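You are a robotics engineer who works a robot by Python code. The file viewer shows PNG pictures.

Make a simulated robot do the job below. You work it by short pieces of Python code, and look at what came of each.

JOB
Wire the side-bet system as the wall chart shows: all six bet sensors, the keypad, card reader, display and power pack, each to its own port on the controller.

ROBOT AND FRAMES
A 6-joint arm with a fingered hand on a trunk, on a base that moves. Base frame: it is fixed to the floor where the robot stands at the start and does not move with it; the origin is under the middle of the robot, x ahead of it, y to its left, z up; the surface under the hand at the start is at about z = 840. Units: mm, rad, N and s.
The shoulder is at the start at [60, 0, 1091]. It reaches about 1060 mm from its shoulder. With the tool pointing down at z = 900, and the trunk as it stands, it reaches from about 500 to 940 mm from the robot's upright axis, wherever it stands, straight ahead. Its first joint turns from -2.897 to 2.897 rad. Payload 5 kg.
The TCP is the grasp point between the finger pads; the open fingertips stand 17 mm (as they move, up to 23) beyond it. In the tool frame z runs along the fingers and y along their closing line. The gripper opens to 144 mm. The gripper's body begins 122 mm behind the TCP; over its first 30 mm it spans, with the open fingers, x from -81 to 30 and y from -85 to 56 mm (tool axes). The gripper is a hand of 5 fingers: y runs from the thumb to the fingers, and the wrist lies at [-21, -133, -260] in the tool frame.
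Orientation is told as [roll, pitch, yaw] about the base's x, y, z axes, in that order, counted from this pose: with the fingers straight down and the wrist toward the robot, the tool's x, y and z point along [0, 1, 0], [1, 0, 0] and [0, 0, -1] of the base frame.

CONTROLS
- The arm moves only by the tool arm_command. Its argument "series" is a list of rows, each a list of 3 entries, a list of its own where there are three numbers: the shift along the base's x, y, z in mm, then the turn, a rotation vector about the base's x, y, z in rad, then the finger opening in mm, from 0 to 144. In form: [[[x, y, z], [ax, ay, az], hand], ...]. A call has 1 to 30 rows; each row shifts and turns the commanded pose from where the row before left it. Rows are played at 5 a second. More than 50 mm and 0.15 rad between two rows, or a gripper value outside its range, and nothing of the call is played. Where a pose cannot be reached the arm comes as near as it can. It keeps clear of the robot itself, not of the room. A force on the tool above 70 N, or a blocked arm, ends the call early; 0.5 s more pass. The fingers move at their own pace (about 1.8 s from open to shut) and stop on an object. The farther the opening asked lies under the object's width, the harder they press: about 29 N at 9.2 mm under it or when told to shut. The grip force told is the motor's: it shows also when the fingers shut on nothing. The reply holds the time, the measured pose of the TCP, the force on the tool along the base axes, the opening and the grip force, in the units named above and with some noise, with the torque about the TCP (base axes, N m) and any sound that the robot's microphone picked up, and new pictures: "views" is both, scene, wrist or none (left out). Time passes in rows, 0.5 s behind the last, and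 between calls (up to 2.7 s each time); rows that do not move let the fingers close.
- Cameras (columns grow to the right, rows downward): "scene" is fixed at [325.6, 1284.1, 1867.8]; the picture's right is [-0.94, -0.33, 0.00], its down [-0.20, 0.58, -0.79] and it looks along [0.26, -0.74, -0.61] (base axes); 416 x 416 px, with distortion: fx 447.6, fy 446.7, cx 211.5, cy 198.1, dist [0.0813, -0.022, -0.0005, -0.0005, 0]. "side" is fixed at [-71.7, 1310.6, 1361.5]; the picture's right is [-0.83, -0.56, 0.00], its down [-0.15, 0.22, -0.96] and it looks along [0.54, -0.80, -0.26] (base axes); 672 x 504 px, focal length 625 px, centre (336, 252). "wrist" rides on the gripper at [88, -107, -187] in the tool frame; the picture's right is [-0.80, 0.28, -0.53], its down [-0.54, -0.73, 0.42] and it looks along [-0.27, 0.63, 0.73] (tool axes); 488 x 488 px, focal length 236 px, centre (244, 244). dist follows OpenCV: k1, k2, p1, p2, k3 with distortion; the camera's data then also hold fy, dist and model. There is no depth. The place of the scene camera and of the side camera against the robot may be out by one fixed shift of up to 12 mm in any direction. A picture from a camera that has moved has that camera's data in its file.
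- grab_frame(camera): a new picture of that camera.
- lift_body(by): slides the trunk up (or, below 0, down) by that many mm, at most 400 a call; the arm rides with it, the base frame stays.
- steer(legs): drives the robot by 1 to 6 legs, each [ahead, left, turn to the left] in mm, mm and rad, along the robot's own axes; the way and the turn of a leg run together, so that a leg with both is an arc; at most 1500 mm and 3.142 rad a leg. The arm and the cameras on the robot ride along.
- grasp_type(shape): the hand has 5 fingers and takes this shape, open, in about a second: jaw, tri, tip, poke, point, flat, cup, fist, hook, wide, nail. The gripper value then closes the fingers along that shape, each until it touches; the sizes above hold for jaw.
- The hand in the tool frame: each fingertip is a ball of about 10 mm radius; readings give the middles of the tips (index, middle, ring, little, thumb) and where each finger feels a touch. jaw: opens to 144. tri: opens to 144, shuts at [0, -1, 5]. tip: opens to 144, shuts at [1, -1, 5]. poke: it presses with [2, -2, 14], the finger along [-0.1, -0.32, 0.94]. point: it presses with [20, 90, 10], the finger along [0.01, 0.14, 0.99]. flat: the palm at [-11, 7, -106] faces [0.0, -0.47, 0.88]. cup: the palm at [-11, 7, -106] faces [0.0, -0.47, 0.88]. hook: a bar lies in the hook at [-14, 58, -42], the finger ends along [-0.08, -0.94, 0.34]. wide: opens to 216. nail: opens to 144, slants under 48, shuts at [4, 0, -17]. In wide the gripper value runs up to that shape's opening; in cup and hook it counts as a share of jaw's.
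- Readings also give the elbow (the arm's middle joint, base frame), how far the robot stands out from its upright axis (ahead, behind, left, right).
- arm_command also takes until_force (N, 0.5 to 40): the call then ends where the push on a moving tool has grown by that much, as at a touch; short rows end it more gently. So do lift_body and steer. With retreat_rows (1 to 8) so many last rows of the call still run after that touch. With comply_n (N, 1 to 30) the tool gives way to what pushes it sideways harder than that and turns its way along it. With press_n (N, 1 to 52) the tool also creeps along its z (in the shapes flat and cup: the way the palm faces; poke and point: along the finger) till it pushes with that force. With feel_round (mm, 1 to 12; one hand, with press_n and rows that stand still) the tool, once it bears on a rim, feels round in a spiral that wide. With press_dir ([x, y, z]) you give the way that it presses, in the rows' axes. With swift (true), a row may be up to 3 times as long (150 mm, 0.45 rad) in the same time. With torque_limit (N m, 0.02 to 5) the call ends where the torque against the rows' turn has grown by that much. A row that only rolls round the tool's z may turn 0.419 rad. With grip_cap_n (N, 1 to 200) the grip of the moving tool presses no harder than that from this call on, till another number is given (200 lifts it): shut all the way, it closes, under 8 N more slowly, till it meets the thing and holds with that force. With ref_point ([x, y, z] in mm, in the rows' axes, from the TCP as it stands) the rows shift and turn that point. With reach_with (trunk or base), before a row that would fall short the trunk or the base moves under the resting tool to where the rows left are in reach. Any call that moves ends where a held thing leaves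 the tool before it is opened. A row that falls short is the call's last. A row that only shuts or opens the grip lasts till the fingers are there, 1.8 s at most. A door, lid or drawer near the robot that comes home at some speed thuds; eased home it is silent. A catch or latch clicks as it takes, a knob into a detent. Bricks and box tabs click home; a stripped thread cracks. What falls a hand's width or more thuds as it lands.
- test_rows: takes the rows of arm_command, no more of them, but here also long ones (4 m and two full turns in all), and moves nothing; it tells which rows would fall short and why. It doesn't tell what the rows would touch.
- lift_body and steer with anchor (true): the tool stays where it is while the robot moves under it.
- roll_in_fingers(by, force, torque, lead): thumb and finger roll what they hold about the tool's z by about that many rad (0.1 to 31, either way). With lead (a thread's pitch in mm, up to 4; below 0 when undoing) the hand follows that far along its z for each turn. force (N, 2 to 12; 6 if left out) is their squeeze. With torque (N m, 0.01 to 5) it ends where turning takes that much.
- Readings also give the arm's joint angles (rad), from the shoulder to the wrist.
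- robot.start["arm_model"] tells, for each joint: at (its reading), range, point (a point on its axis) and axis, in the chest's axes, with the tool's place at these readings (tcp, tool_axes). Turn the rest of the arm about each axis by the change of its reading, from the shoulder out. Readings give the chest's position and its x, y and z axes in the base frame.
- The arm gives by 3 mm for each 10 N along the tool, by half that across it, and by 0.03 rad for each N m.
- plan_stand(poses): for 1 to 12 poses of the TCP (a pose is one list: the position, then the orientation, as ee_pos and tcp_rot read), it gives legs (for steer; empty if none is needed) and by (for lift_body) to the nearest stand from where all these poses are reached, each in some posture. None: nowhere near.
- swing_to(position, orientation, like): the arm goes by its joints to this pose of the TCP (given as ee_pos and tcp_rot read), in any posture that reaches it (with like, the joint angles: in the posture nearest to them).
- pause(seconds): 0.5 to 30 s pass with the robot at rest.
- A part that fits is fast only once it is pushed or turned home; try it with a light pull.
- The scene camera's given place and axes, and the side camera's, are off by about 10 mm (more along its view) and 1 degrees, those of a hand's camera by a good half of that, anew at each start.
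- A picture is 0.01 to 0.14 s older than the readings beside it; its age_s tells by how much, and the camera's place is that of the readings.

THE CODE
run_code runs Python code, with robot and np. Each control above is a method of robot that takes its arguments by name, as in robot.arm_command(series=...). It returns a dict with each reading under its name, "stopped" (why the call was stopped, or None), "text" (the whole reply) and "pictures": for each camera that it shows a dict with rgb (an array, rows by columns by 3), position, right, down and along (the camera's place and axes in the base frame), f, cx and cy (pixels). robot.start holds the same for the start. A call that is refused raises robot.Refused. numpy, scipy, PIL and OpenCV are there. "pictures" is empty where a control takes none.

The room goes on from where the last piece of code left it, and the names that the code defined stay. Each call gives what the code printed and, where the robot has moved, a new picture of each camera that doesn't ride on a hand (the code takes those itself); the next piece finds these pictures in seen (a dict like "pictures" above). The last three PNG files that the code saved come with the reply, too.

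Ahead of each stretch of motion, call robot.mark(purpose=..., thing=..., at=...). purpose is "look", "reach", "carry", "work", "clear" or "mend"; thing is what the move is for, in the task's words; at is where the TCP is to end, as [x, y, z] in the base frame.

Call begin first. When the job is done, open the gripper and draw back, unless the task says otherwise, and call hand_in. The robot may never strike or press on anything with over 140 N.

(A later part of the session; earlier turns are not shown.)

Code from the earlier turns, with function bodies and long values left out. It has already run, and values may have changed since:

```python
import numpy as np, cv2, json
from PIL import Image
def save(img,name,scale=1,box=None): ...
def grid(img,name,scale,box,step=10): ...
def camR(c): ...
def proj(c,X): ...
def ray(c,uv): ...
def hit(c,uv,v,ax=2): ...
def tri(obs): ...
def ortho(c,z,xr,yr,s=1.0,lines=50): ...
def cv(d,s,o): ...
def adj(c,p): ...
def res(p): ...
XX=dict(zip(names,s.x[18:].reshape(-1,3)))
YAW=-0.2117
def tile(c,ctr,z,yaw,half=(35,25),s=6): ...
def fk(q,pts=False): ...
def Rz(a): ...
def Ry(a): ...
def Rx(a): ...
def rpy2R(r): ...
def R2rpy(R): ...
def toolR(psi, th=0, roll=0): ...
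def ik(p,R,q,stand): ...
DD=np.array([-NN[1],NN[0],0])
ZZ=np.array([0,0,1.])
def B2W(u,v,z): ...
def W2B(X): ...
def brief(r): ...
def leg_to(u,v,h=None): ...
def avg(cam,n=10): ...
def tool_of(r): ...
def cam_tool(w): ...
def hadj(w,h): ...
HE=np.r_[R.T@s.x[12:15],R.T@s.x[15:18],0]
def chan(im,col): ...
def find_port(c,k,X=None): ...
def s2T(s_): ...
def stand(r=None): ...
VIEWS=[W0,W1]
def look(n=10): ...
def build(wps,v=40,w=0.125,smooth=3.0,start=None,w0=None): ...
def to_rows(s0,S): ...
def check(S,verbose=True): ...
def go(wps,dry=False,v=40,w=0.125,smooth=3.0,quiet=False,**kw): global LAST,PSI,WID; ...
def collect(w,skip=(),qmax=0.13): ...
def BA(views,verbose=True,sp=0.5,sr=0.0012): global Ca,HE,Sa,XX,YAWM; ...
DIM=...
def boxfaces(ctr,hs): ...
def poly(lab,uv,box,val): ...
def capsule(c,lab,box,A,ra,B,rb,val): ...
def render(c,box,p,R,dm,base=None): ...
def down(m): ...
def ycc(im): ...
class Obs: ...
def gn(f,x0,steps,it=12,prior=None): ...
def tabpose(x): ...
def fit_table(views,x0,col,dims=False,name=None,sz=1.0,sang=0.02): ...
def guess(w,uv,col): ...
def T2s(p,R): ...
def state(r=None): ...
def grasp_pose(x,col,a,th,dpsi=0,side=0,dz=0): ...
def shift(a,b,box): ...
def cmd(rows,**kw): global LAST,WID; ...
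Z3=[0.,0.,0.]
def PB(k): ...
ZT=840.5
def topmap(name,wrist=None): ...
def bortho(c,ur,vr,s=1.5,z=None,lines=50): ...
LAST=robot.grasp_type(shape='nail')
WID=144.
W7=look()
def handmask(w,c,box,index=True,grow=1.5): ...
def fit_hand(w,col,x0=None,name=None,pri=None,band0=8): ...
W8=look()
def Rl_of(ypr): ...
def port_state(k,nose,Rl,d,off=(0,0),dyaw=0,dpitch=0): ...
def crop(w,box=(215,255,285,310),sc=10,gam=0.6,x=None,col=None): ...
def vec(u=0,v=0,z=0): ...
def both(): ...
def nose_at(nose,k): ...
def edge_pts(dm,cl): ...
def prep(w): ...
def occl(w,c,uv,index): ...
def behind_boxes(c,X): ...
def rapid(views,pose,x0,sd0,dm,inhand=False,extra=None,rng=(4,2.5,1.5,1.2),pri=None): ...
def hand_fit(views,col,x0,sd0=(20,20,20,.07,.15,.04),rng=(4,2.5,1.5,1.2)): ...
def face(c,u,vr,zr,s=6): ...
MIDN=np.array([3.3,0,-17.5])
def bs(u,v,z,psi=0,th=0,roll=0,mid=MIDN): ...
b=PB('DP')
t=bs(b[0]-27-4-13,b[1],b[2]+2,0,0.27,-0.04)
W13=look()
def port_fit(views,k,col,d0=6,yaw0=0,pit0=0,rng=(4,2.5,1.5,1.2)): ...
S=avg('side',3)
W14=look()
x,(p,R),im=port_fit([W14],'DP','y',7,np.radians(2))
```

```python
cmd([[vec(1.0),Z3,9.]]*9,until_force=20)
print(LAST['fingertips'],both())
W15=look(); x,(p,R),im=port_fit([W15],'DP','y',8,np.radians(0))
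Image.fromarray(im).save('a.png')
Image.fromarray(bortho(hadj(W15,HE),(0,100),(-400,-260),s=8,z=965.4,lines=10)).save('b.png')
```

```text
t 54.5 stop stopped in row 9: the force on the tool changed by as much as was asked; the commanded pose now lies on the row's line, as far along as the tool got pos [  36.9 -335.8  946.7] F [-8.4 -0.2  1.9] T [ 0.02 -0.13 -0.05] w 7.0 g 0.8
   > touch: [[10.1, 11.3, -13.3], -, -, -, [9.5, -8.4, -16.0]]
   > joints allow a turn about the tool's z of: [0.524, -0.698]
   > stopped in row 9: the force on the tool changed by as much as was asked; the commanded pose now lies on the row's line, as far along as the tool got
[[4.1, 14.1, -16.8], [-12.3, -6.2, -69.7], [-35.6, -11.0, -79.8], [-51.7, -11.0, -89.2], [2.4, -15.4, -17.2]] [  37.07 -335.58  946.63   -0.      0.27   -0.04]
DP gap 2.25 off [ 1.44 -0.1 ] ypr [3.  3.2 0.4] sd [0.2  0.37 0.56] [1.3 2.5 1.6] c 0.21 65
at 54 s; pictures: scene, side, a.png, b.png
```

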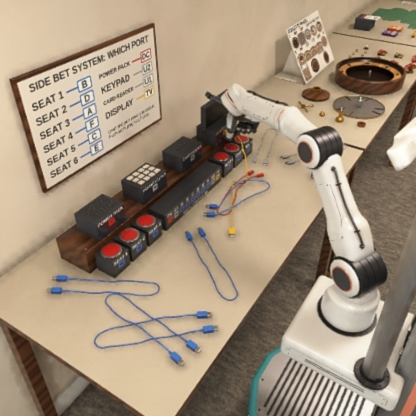

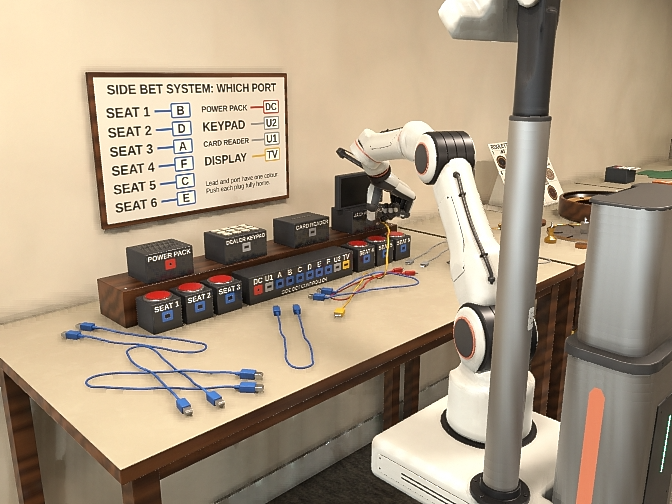

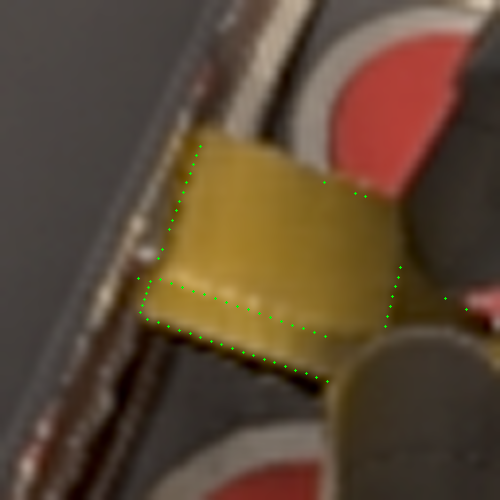

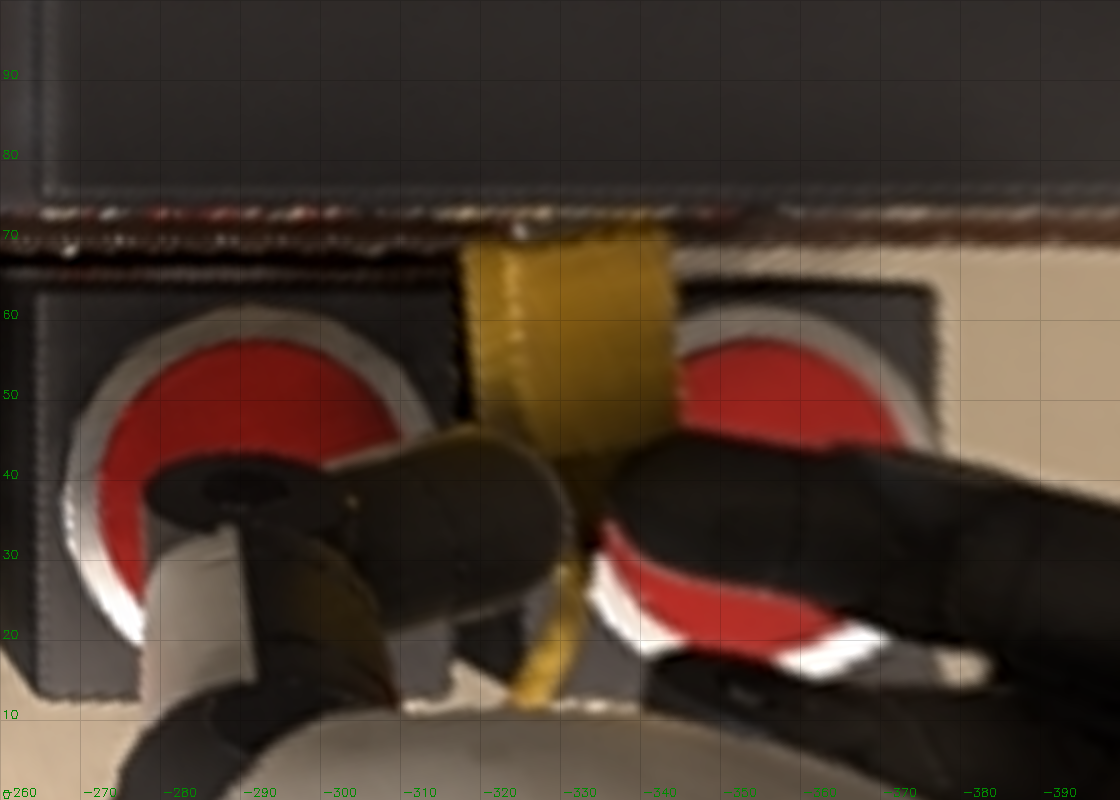

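```python
cmd([[vec(0,0.8),Z3,9.]]*4+[[Z3,Z3,9.]]*4,press_n=20,press_dir=vec(1))
print(LAST['fingertips'],both())
W16=look(); x,(p,R),im=port_fit([W16],'DP','y',7.5,np.radians(0))
Image.fromarray(im).save('a.png')
Image.fromarray(bortho(hadj(W16,HE),(0,100),(-400,-260),s=8,z=965.4,lines=10)).save('b.png')
```

```text
t 56.4 stop None pos [  37.6 -334.7  946.2] F [-22.5  -2.8   0.9] T [ 0.06 -0.26 -0.22] w 7.9 g 0.8
   > mean force: [-19.77, 1.22, 1.21]
   > touch: [[9.6, 10.9, -9.4], -, -, -, -]
   > joints allow a turn about the tool's z of: [0.524, -0.698]
[[4.3, 14.9, -15.3], [-12.3, -6.2, -69.7], [-35.6, -11.0, -79.8], [-51.7, -11.0, -89.2], [2.4, -15.4, -17.2]] [  37.23 -334.42  945.77   -0.01    0.27   -0.03]
DP gap 2.49 off [ 1.42 -0.06] ypr [ 2.6  1.  -0.3] sd [0.27 0.4  0.57] [1.5 2.7 1.7] c 0.21 59
at 56 s; pictures: scene, side, a.png, b.png
```

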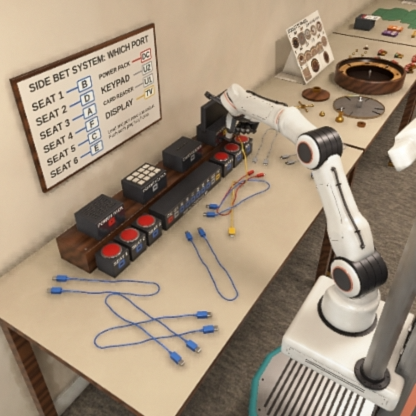

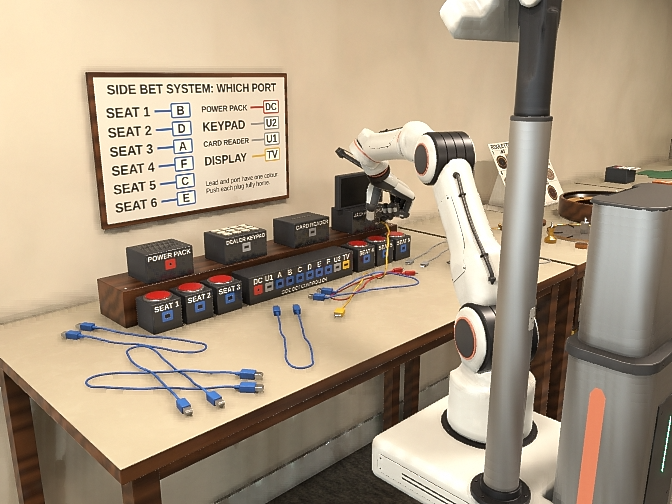

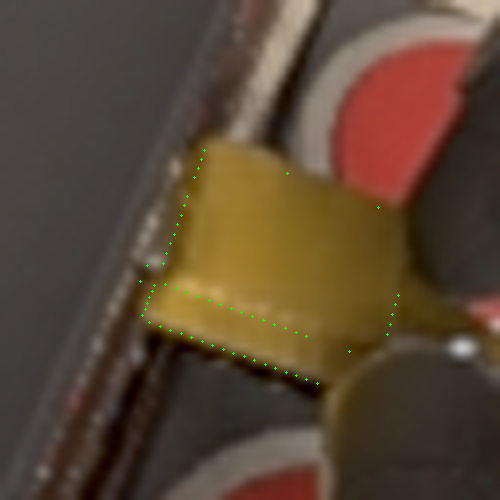

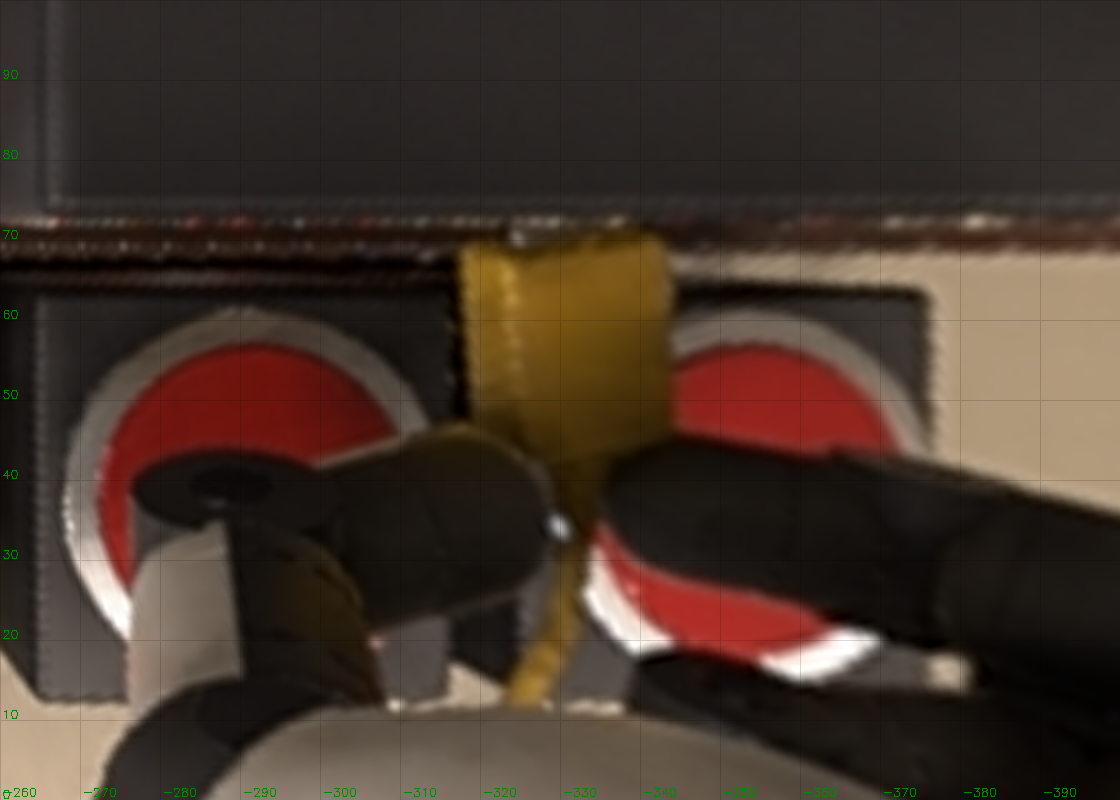

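```python
cmd([[vec(-2.0,-0.5),[0,0,-0.06],9.],[vec(-1,0),[0,0,-0.06],9.],[vec(0.5),Z3,9.]]+[[Z3,Z3,9.]]*5,press_n=22,press_dir=vec(1))
print(LAST['fingertips'],both())
W17=look(); x,(p,R),im=port_fit([W17],'DP','y',7.5,np.radians(0))
Image.fromarray(im).save('a.png')
Image.fromarray(bortho(hadj(W17,HE),(0,100),(-400,-260),s=8,z=965.4,lines=10)).save('b.png')
```

```text
t 58.1 stop None pos [  38.6 -333.7  946.7] F [-23.7   1.4   0.3] T [ 0.02 -0.24 -0.21] w 7.9 g 0.6
   > mean force: [-20.39, 4.8, 1.09]
   > touch: [[9.4, 10.4, -8.3], -, -, -, [6.3, -6.0, -15.9]]
   > joints allow a turn about the tool's z of: [0.524, -0.873]
[[4.3, 14.9, -15.3], [-12.3, -6.2, -69.7], [-35.6, -11.0, -79.8], [-51.7, -11.0, -89.2], [2.4, -15.4, -17.2]] [  38.8  -333.78  946.36   -0.12    0.27   -0.03]
DP gap 1.74 off [-0.89  0.38] ypr [-2.4  3.5 -0.9] sd [0.4  0.55 0.56] [2.6 4.1 2.1] c 0.27 38
at 58 s; pictures: scene, side, a.png, b.png
```

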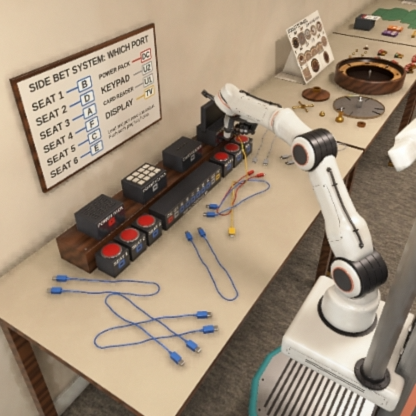

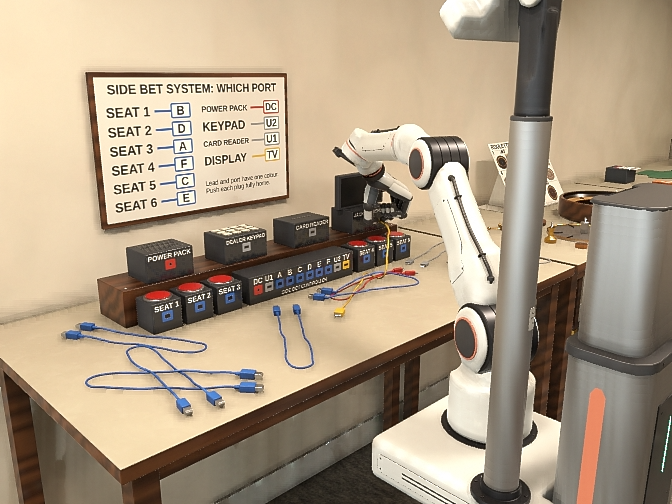

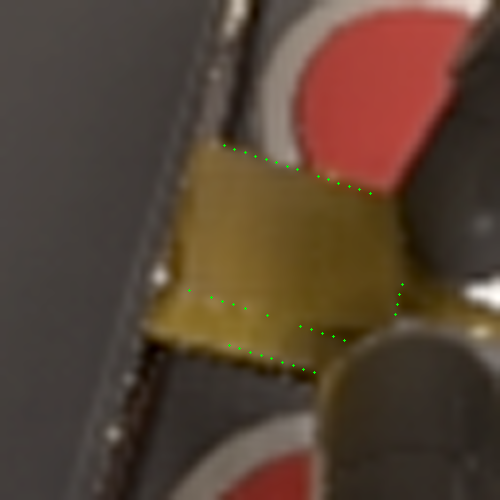

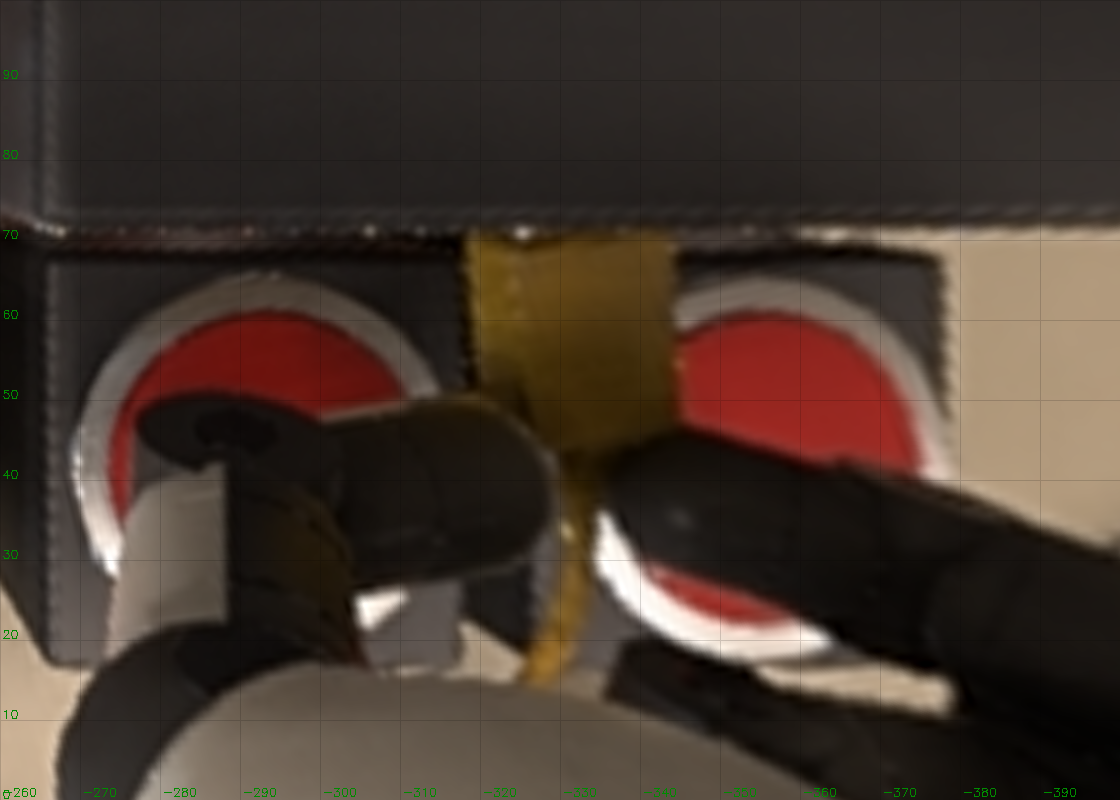

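```python
def tab_fit(views,x0,col,sz=0.7,sang=0.02,rng=(4,2.5,1.5,1.2),z=None):
    dm=DIM[col]; x=np.r_[x0[0],x0[1],ZT+dm[2]/2 if z is None else z,x0[2],0,0]
    x,sd,im,c,n=rapid(views,lambda y,w=None:tabpose(y),x,np.array([20,20,sz,1,sang,min(sang,.05)]),dm,False,None,rng)
    print(col,'table',x[:3],'psi',round(np.degrees(x[3]),1),'p/r',np.degrees(x[4:]).round(1),'sd',sd[:3],'c',round(c,2),n)
    return x,im
ZT=842.
g=guess(W7,(278.5,165),'g'); print(g); xG1b,i1=tab_fit([W7],(g[0],g[1],np.radians(105)),'g',rng=(2,1.5,1.2))
g=guess(W8,(222,260.5),'g'); print(g); xG1a,i2=tab_fit([W7,W8],(g[0],g[1],np.radians(103)),'g',rng=(2,1.5,1.2))
robot.mark(purpose='clear',thing='yellow plug in the display port',at=[float(x) for x in B2W(20,-334,975)])
s_=both(); PSI=s_[3]
hv=bs(xG1b[0]+1.5,xG1b[1]-6,ZT+45,xG1b[3])
wps=[(*(s_+[-7,0,0,0,0,0]),22,5),(*(s_+[-14,0,28,0,0,0]),26,15),(-60,-360,960,0.7,0.1,0,26),(hv[0]-4,hv[1],hv[2]+25,hv[3]-0.1,0,0,26),(*hv,26,15)]
robot.mark(purpose='reach',thing='grey keypad lead plug',at=[float(x) for x in B2W(hv[0],hv[1],836)])
go(wps,smooth=2.5)
print(LAST['fingertips'],both())
W18=look(); save(W18['rgb'],'b.png',2); Image.fromarray(crop(W18,(170,220,310,350))).save('a.png')
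S=avg('side',3); grid(S['rgb'],'c.png',12,(350,190,470,285),5)
```

```text
[ -93.01 -383.95  847.1 ]
g table [ -92.61 -386.22  846.16] psi 105.0 p/r [-0.8  0.1] sd [0.31 1.36 0.69] c 0.1 116
[ -49.96 -373.54  847.1 ]
g table [ -48.67 -373.68  845.97] psi 108.1 p/r [-0.9 -0.1] sd [0.15 0.41 0.39] c 0.19 247
rows 23 ikerr 0.0 margins [1.93 1.33 0.99 1.86 1.45 1.22] min|j6| 0.87 maxstep 0.22 end [ 0.93  0.73  0.    1.03  0.24  1.41 -1.78]
t 63.1 stop None pos [ -82.5 -393.4  871.6] F [-0.1 -0.6 -1.1] T [-0.01 -0.01 -0.01] w 25.8 g 0.0
   > joints allow a turn about the tool's z of: [2.793, -0.349]
[[3.4, 23.4, -16.4], [-12.6, -6.0, -66.6], [-34.4, -9.9, -77.7], [-52.0, -10.5, -88.1], [2.4, -24.8, -17.7]] [ -82.6  -393.71  870.82    1.84    0.     -0.  ]
at 63 s; pictures: scene, side, b.png, a.png, c.png
```

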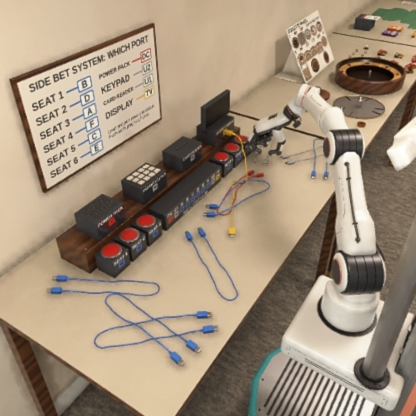

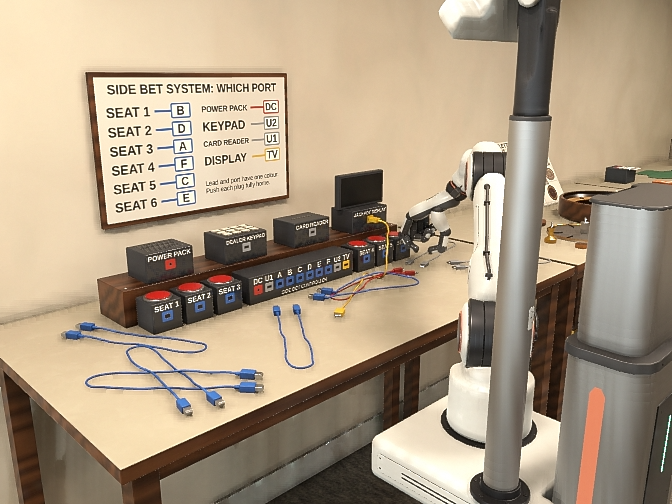

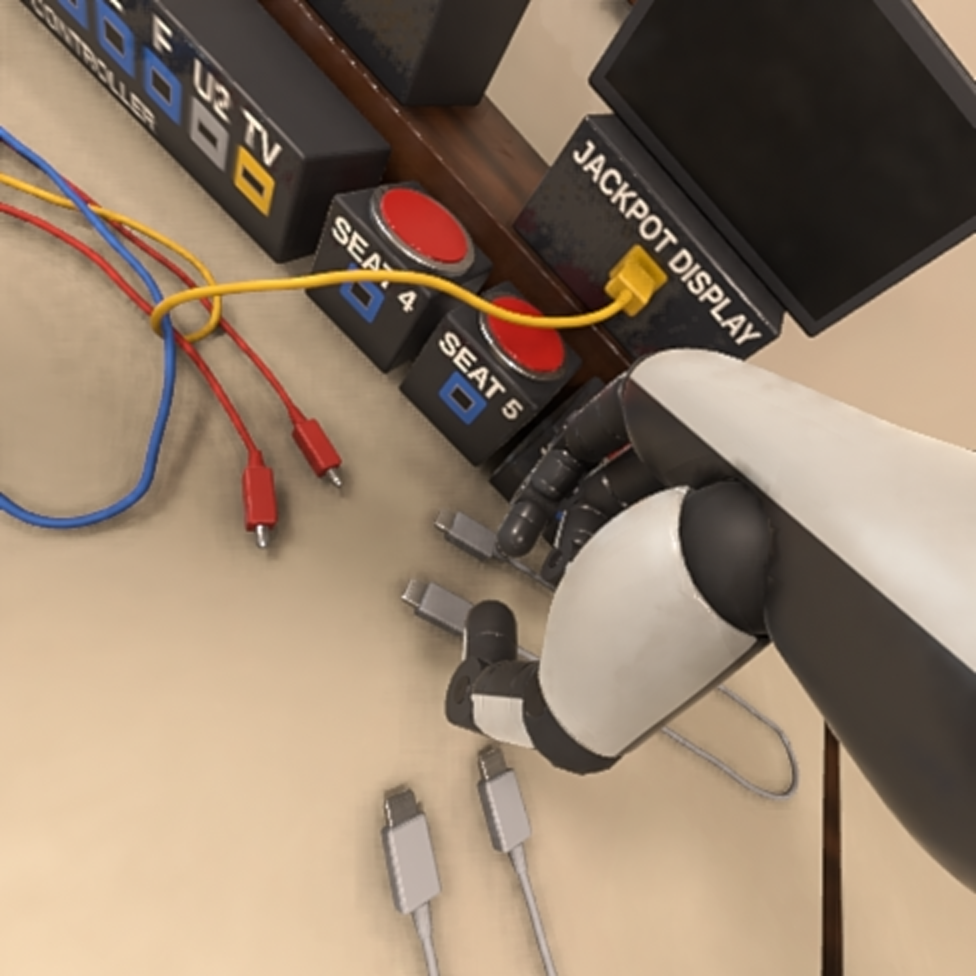

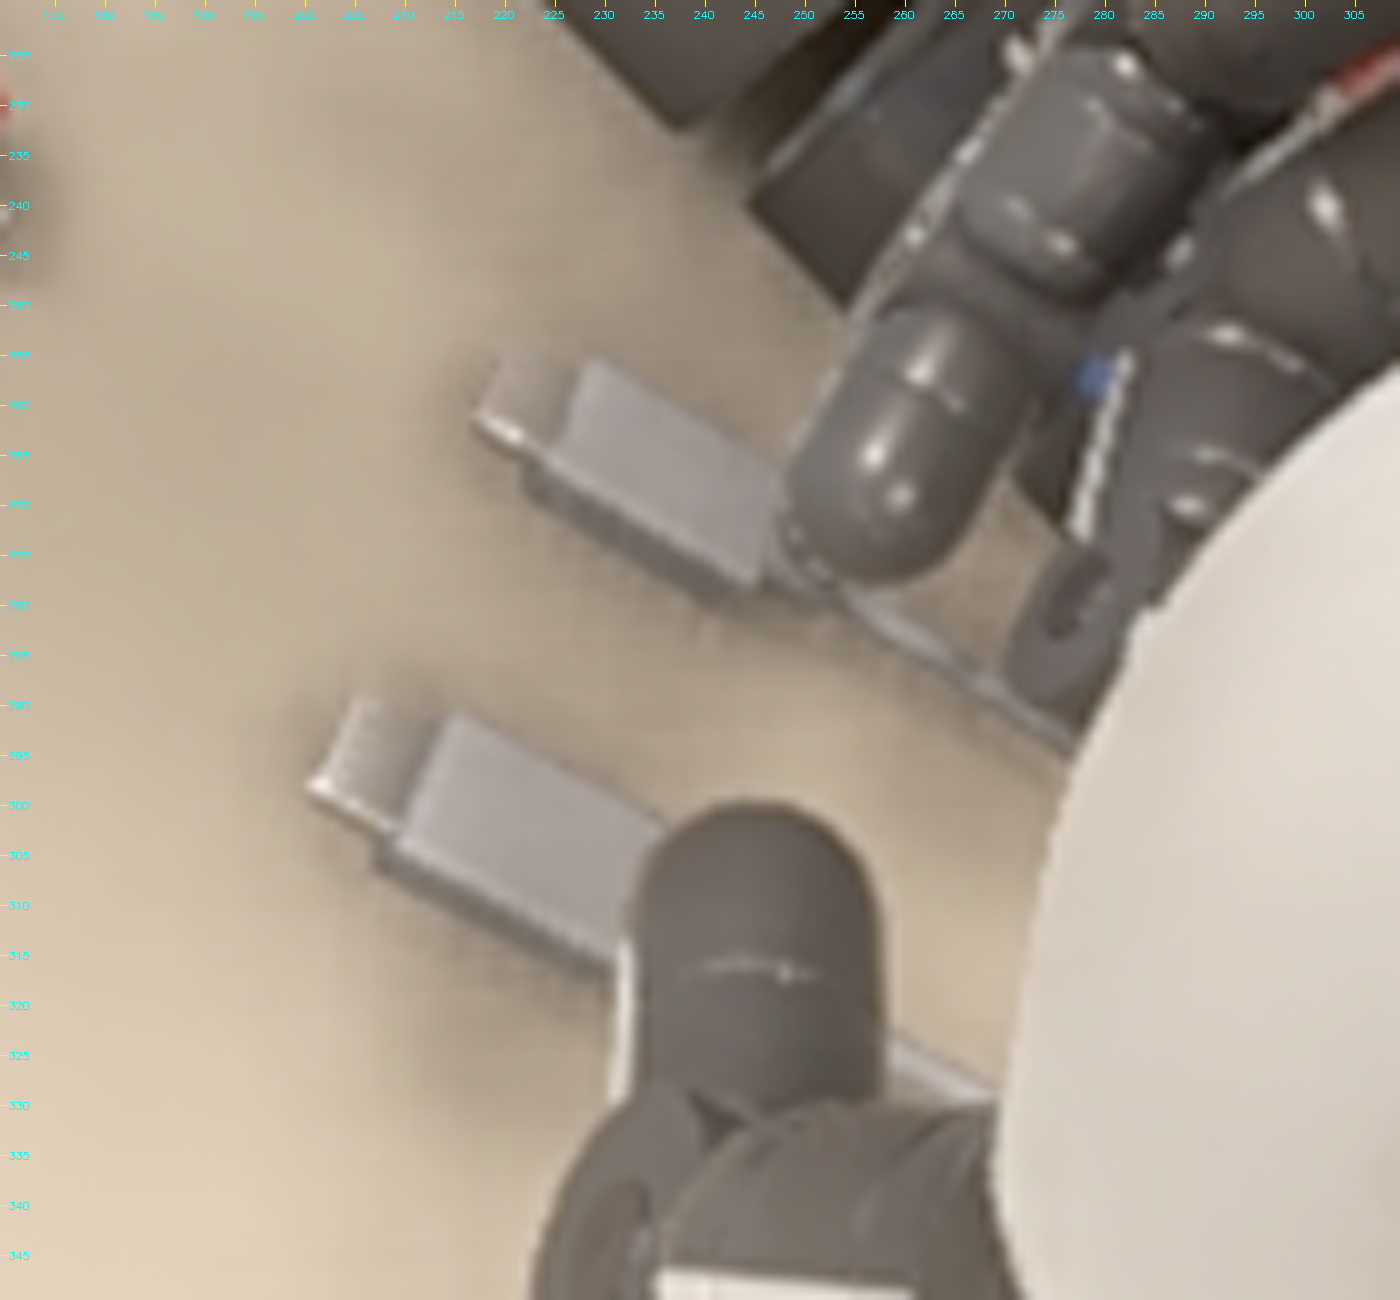

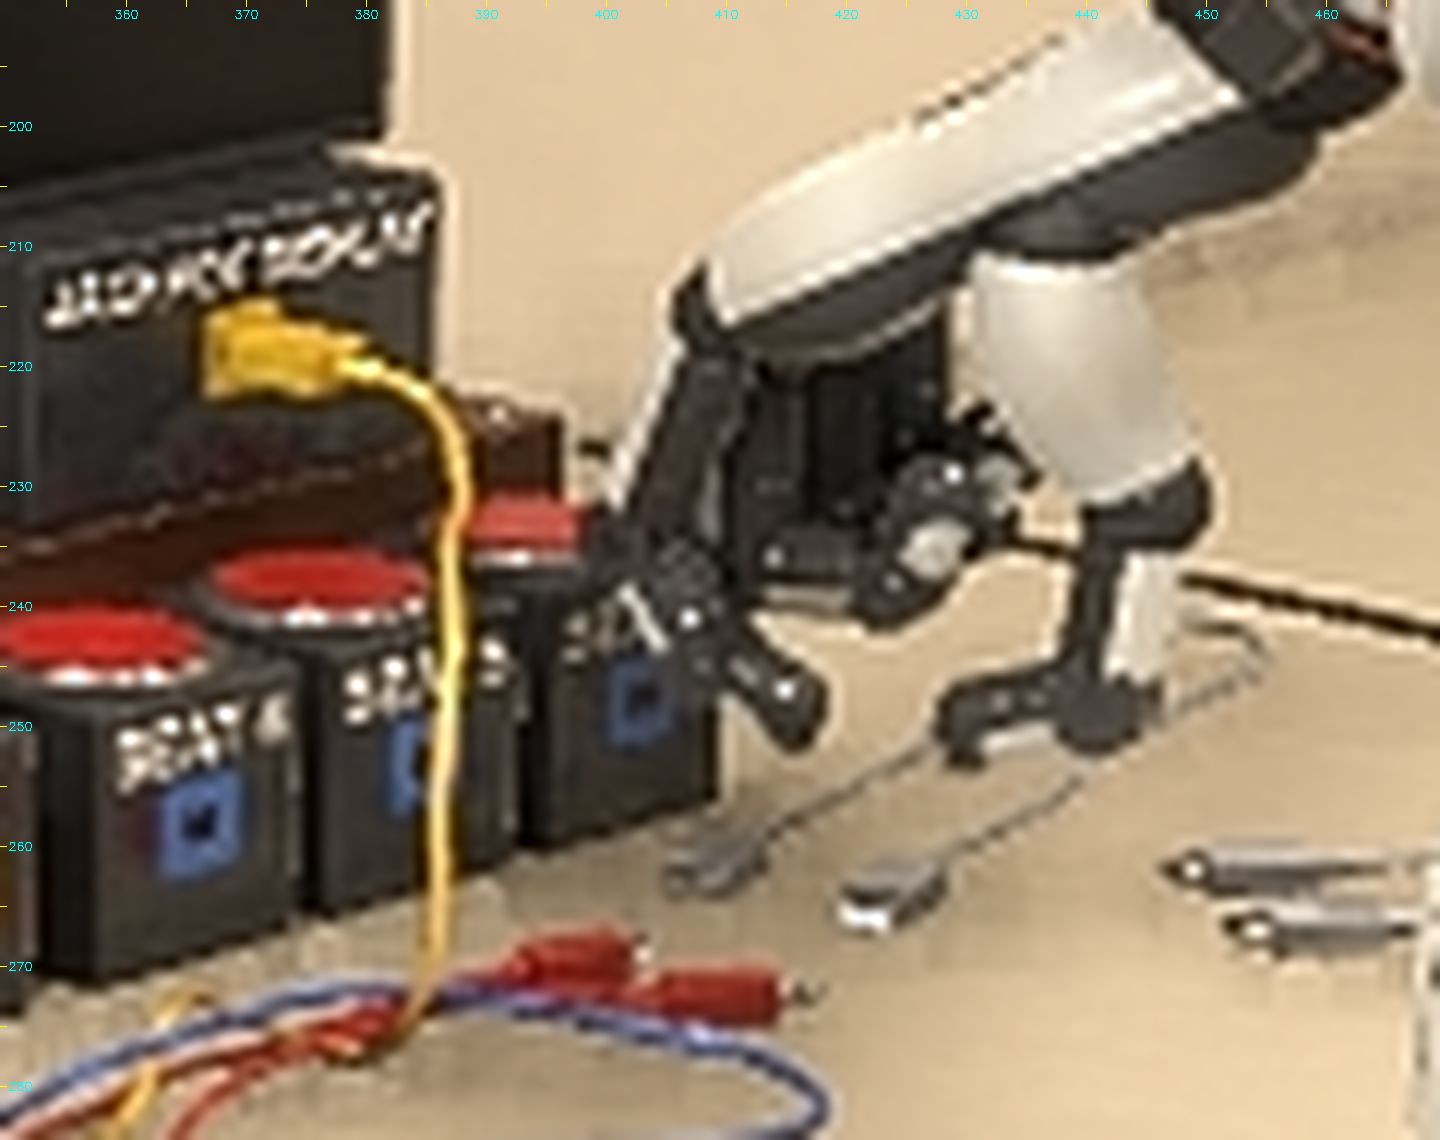

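```python
print(list(collect(W18,skip=('S4','DP','S6'))))
CAL=VIEWS[:8]+[W8,W18]; BA(CAL,sp=0.6,sr=0.002,verbose=False); print(PB('U2'),PB('DP'),HE[:3],HE[3:6]*1000)
g=guess(W18,(206,430),'g'); xG2b,dm,i1=fit_table([W18],(g[0],g[1],np.radians(55)),'g',True,sz=0.3,sang=0.005)
g=guess(W18,(253.5,407),'g'); xG2a,dm2,i2=fit_table([W18],(g[0],g[1],np.radians(57)),'g',True,sz=0.3,sang=0.005)
Image.fromarray(np.hstack([i1,i2])).save('b.png')
DIM['g']=np.array([27,15.8,8,11.5,12,4.5])
xG1b,i1=tab_fit([W18],xG1b[[0,1,3]],'g',rng=(2.5,1.5,1.2)); xG1a,i2=tab_fit([W8,W18],xG1a[[0,1,3]],'g',sz=3,rng=(2,1.5,1.2)); x2,i3=tab_fit([W18],xG2b[[0,1,3]],'g',rng=(2,1.5,1.2))
Image.fromarray(np.hstack([i1,i2[:,500:],i3])).save('a.png')
x,(p,R),im=port_fit([W18],'DP','y',7,0); Image.fromarray(im).save('c.png')
```

```text
['F', 'U2', 'TV', 'S5']
[  -7.37 -119.94  875.46] [  72.48 -333.78  960.31] [-1.35  0.52 -1.2 ] [ 0.68  8.62 -2.75]
g pose [-180.5  -436.12  846.69] psi 54.7 pitch,roll [-1.16 -0.18] zt 843.0 cost 0.36 [26.65 16.05  7.47 10.84 10.78  6.1 ]
g pose [-143.07 -463.48  846.35] psi 55.9 pitch,roll [-0.54 -0.47] zt 842.7 cost 0.41 [26.55 16.24  7.35 12.06 12.06  4.53]
g table [ -93.95 -386.84  846.23] psi 107.0 p/r [-0.  -0.1] sd [0.36 0.29 0.67] c 0.06 112
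g table [ -50.53 -373.6   846.9 ] psi 106.1 p/r [ 1.1 -0.2] sd [0.14 0.19 0.22] c 0.15 214
g table [-180.75 -435.91  847.01] psi 54.5 p/r [ 0.2 -0.1] sd [0.1  0.29 0.6 ] c 0.19 131
DP gap 3.52 off [ 2.42 -0.04] ypr [ 3.4 -1.2 -0.3] sd [3.38 0.34 0.59] [0.8 2.7 1.7] c 0.17 53
at 63 s; pictures: b.png, a.png, c.png
```

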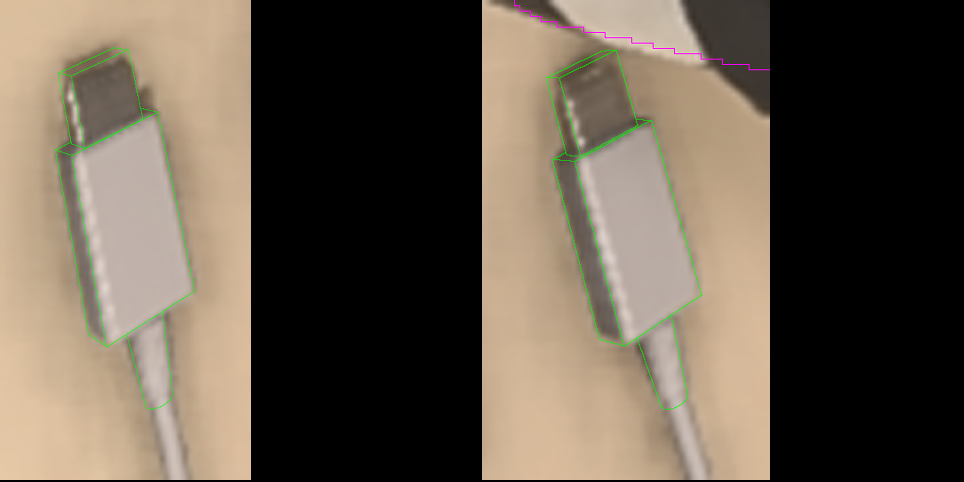

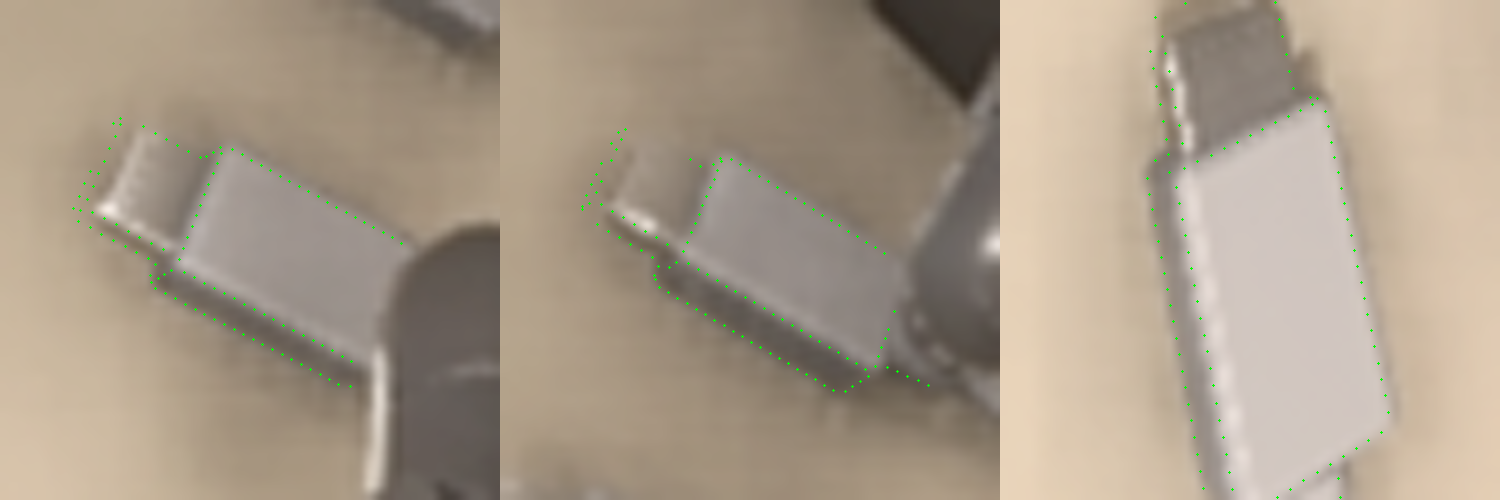

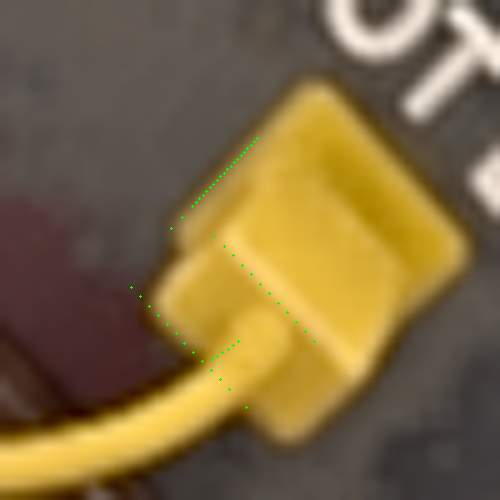

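```python
DIM['g']=np.array([26.8,16,7.8,10,12,4.5]); ZT=842.7
def state(r=None):
    if r is not None: return T2s(*tool_of(r))
    return T2s(*cam_tool(robot.grab_frame(camera='wrist')['pictures']['wrist']))
BIAS=np.array([0.5,-1.1,0.4,0,0,0])
def both():
    a=state(); b=state(LAST)+BIAS; b[3]+=2*np.pi*np.round((a[3]-b[3])/(2*np.pi)); return (a+b)/2
def go(wps,dry=False,v=40,w=0.125,smooth=3.0,quiet=False,start=None,tail=[],**kw):
    global LAST,WID,PSI
    s0,S=build(wps,v,w,smooth,start=both() if start is None else start); rows=to_rows(s0,S)+tail; ok=check(S,not quiet)
    if dry:
        print(robot.test_rows(series=rows[:30])['text']); return S
    if not ok: raise Exception('path not ok')
    for i in range(0,len(rows),30):
        LAST=robot.arm_command(series=rows[i:i+30],**kw)
        if LAST['stopped']: break
    WID=float(rows[-1][2]); PSI=float(S[-1][3]); brief(LAST); return LAST
def brief(r):
    print('t',r.get('time'),'pos',np.round(W2B(r['ee_pos']),1),'F',np.round(Rz(YAW).T@np.array(r['wrist_force']),1),'T',np.round(Rz(YAW).T@np.array(r['torque']),2),'w',r['gripper_width'],'g',r['grip_force'],'tips',r['fingertips'][0],r['fingertips'][4])
    for l in r['text'].split('\n'):
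        if not any(l.startswith(k) for k in ('time','ee_pos','tcp_rot','wrist_force','torque:','gripper_width','grip_force','shape','fingertips','joint angles','elbow','trunk travel','robot x','stands out','chest','joints allow')): print('   >',l[:150])
def nail_pose(x,a,side=0,dz=0):
    e=np.array([np.cos(x[3]),np.sin(x[3])]); l=np.array([-e[1],e[0]]); c=x[:2]+e*(a-13.4)+l*side
    t=bs(c[0],c[1],0,x[3],mid=np.array([3.3,-0.3,0])); t[2]=836.6+dz; return t
g=nail_pose(xG1b,6.5,side=1)
go([(*(g+[0,0,16,0,0,0]),25,15),(*g,25,7)],smooth=1.5)
print(both()-g)
cmd([[Z3,Z3,25.],[Z3,Z3,0.]],press_n=3,grip_cap_n=6)
print(both()-g)
Wg=look(); hG=hand_fit([Wg],'g',[10,0,-12,0,0,0.05]); Image.fromarray(np.hstack([hG[3],crop(Wg,(215,255,285,305))])).save('a.png')
```

```text
rows 6 ikerr 0.0 margins [1.93 1.3  0.97 2.59 1.44 1.15] min|j6| 1.38 maxstep 0.03 end [ 0.94  0.76  0.    1.06  0.27  1.38 -1.85]
t 64.8 pos [ -92.1 -395.7  838.5] F [-0.4 -0.1  5.1] T [ 0.07 -0.19  0.03] w 26.0 g 0.1 tips [4.0, 23.3, -16.7] [2.4, -24.8, -17.7]
   > touch: [[2.5, 40.4, -11.4], -, -, -, -]
[ 0.41 -0.23  1.49 -0.    0.   -0.01]
t 66.3 pos [ -90.9 -395.7  839. ] F [-0.   0.2  4.1] T [ 0.06 -0.07 -0.03] w 11.6 g 5.3 tips [4.0, 15.5, -15.7] [3.5, -17.5, -18.5]
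   > mean force: [0.22, -0.17, 4.42]
   > touch: [[-0.4, 42.5, -23.6], -, -, -, [1.0, -10.2, -10.1]]
[ 1.17 -0.25  2.04 -0.01  0.   -0.  ]
inhand [ 9.94 -1.3  -8.83] ypr [-1.6 -4.2  5.9] sd [1.1 1.6 2.1] nose [ 33.27  -0.66 -10.53] c 0.12 64 idx [ -4.96 -16.12   8.96] thb [-6.17 16.97  8.44]
at 67 s; pictures: scene, side, a.png
```

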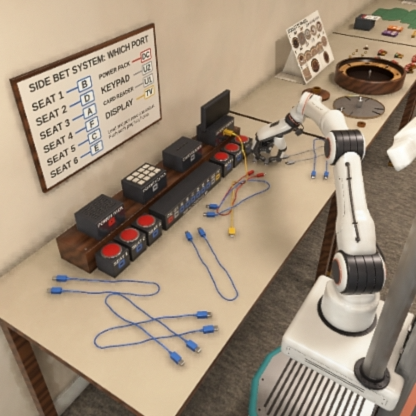

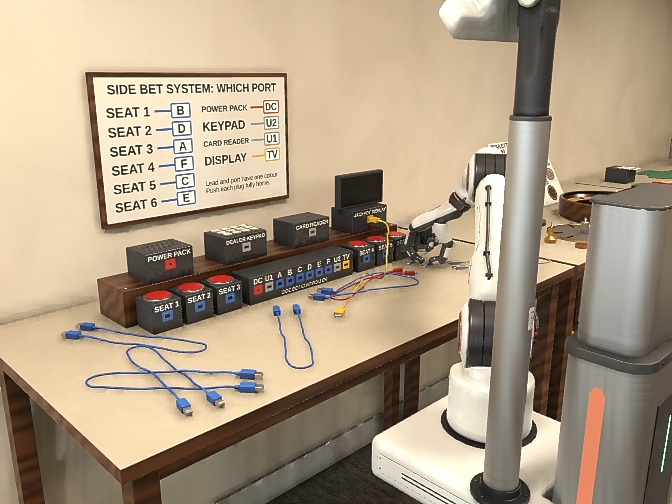

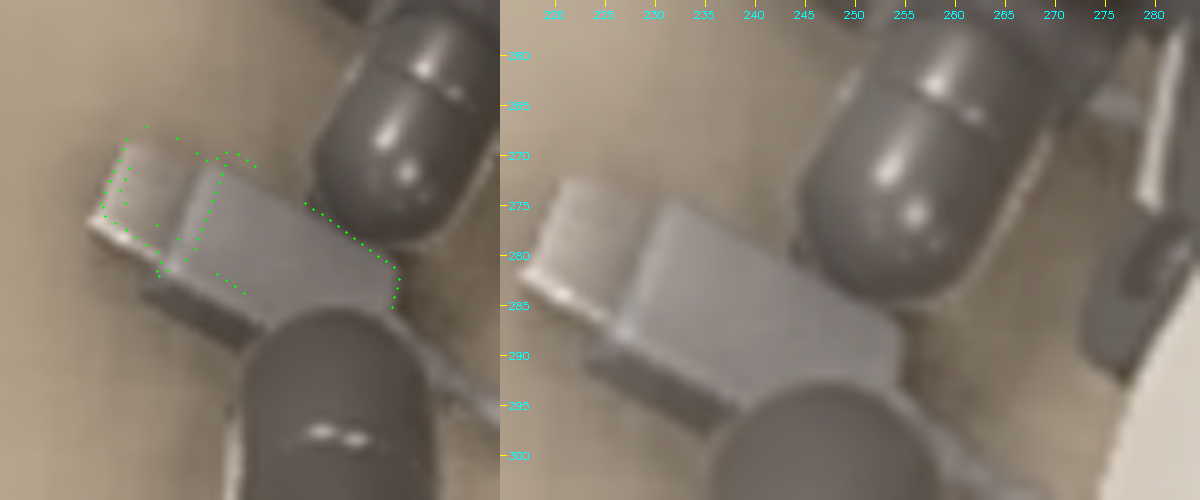

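```python
e=np.array([np.cos(g[3]),np.sin(g[3])]); l=np.array([-e[1],e[0]])
cmd([[vec(*(4*l)),Z3,22.]]*3+[[Z3,Z3,22.]]*3+[[Z3,Z3,0.]],press_n=3,grip_cap_n=6)
print(both()-g)
Wg=look(); hG=hand_fit([Wg],'g',[11,-1,-10,0,0,0.03],rng=(5,4,2.5,1.5,1.2)); Image.fromarray(np.hstack([hG[3],crop(Wg,(215,255,285,305))])).save('a.png')
S=avg('side',3); grid(S['rgb'],'c.png',14,(390,225,460,280),5)
```

```text
t 69.4 pos [-103.9 -399.7  832.7] F [-1.  -0.5  5.3] T [ 0.01 -0.02 -0.01] w 12.5 g 6.1 tips [5.1, 14.8, -16.7] [3.5, -17.5, -18.5]
   > mean force: [-0.26, -0.06, 1.1]
   > touch: [[3.8, 7.5, -12.9], -, -, -, [4.2, -9.7, -16.0]]
[-11.54  -3.54  -2.47  -0.01   0.    -0.  ]
inhand [  8.7   -1.5  -10.85] ypr [3.2 3.9 1.9] sd [1.2 2.1 2. ] nose [32.01 -2.8  -9.27] c 0.24 90 idx [ -4.89 -15.88   6.06] thb [-4.81 16.5   6.8 ]
at 69 s; pictures: scene, side, a.png, c.png
```

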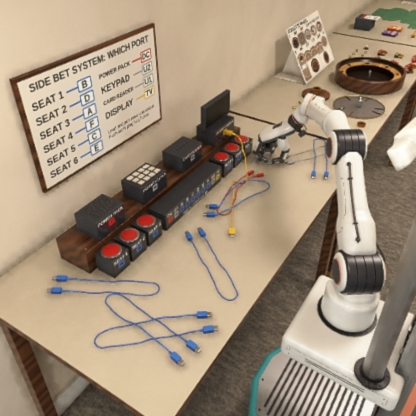

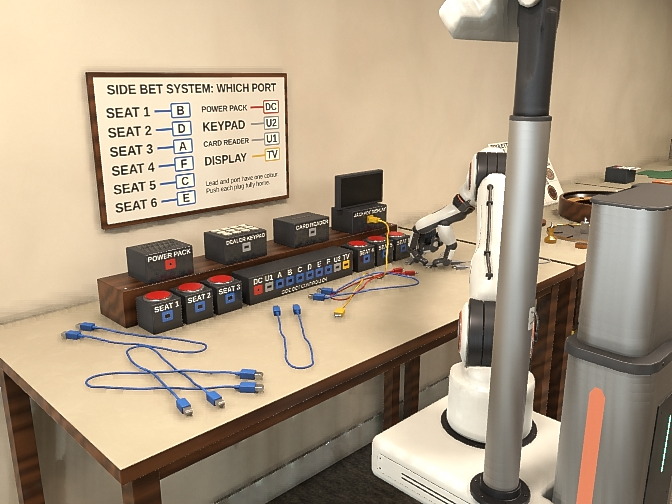

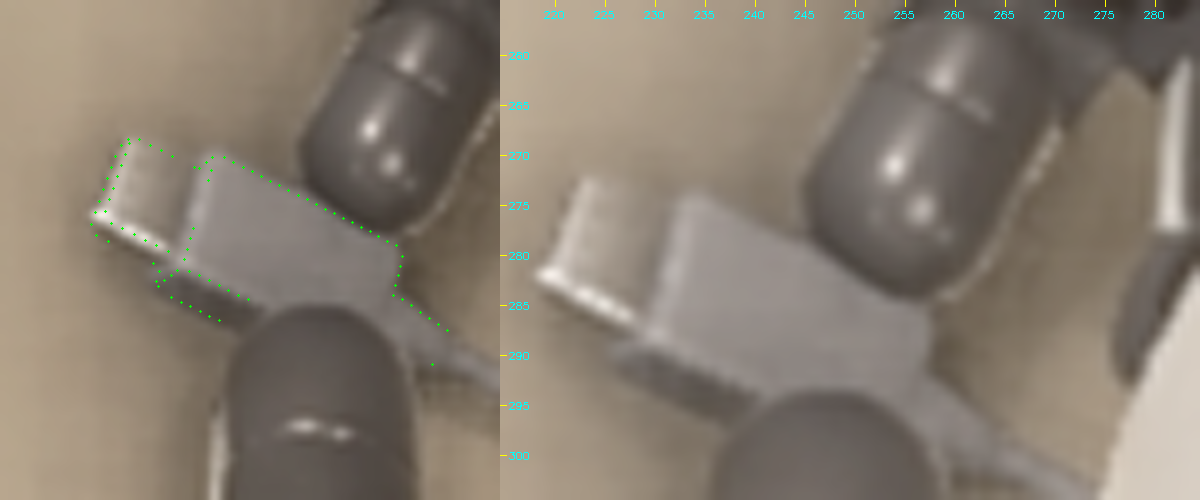

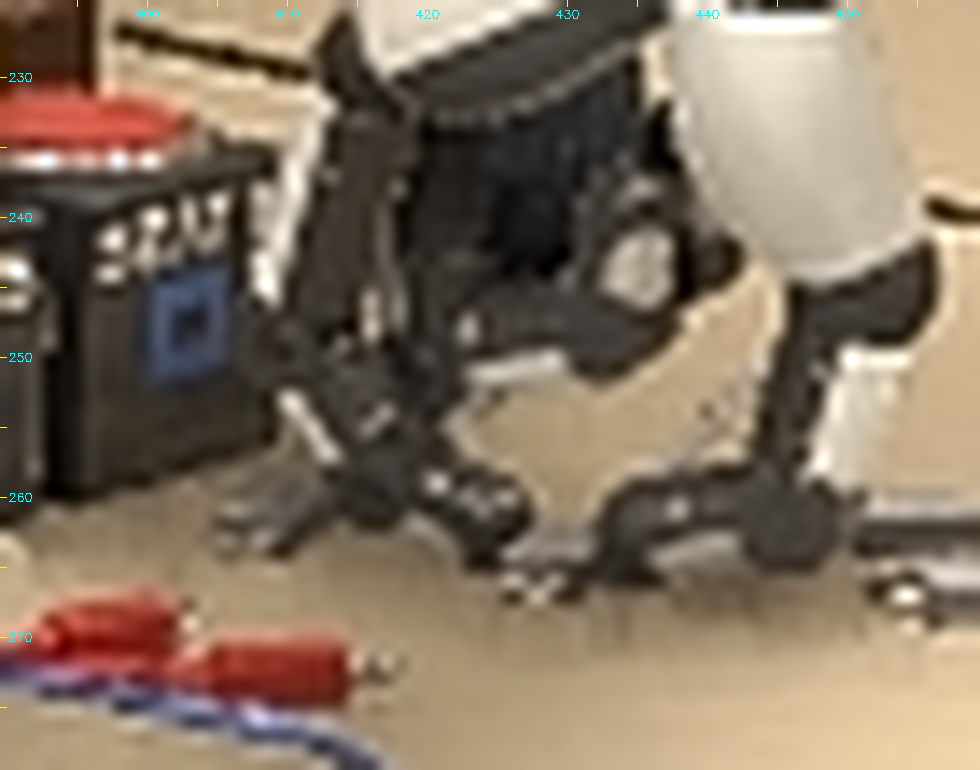

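```python
Rl=Rl_of(np.radians([2,1,2])); nose=np.array([32,-2.3,-10.3])
t=port_state('U2',nose,Rl,-14); print(t)
robot.mark(purpose='carry',thing='grey keypad lead plug to controller port U2',at=[float(x) for x in B2W(*(t[:3]+[24,0,0]))])
s_=both(); PSI=s_[3]
go([(*(s_+[0,0,24,0,0,0]),0,8),(-135,-320,885,1.25,0,0,0,30),(-125,-170,885,0.45,0,0,0,30),(*(t+[-25,0,3,0,0,0]),0,30),(*t,0,12)],smooth=2.5)
print(both()-t)
Wh=look(); hG2=hand_fit([Wh],'g',hG[0]); Image.fromarray(np.hstack([hG2[3],crop(Wh,(215,255,285,305))])).save('a.png'); save(Wh['rgb'],'b.png',2)
```

```text
[ -53.25 -121.5   864.65   -0.03    0.02   -0.03]
rows 23 ikerr 0.0 margins [1.91 1.31 0.59 1.72 1.45 1.14] min|j6| 0.57 maxstep 0.38 end [ 0.13  0.34  0.    1.65 -1.14  1.39  1.4 ]
t 74.5 pos [ -55.  -120.5  863. ] F [ 0.9 -0.  -0.5] T [-0.01  0.03 -0.01] w 11.6 g 5.7 tips [3.9, 14.3, -16.0] [3.9, -17.8, -17.8]
   > touch: [[3.8, 7.1, -15.6], -, -, -, [4.3, -10.4, -14.8]]
[-0.8   0.16 -1.47  0.   -0.01  0.  ]
inhand [ 10.62  -1.98 -11.72] ypr [2.1 1.6 2.3] sd [1.2 2.  1.9] nose [ 34.    -2.83 -11.07] c 0.18 87 idx [ -7.43 -15.85   4.7 ] thb [-6.31 16.28  5.27]
at 75 s; pictures: scene, side, a.png, b.png
```

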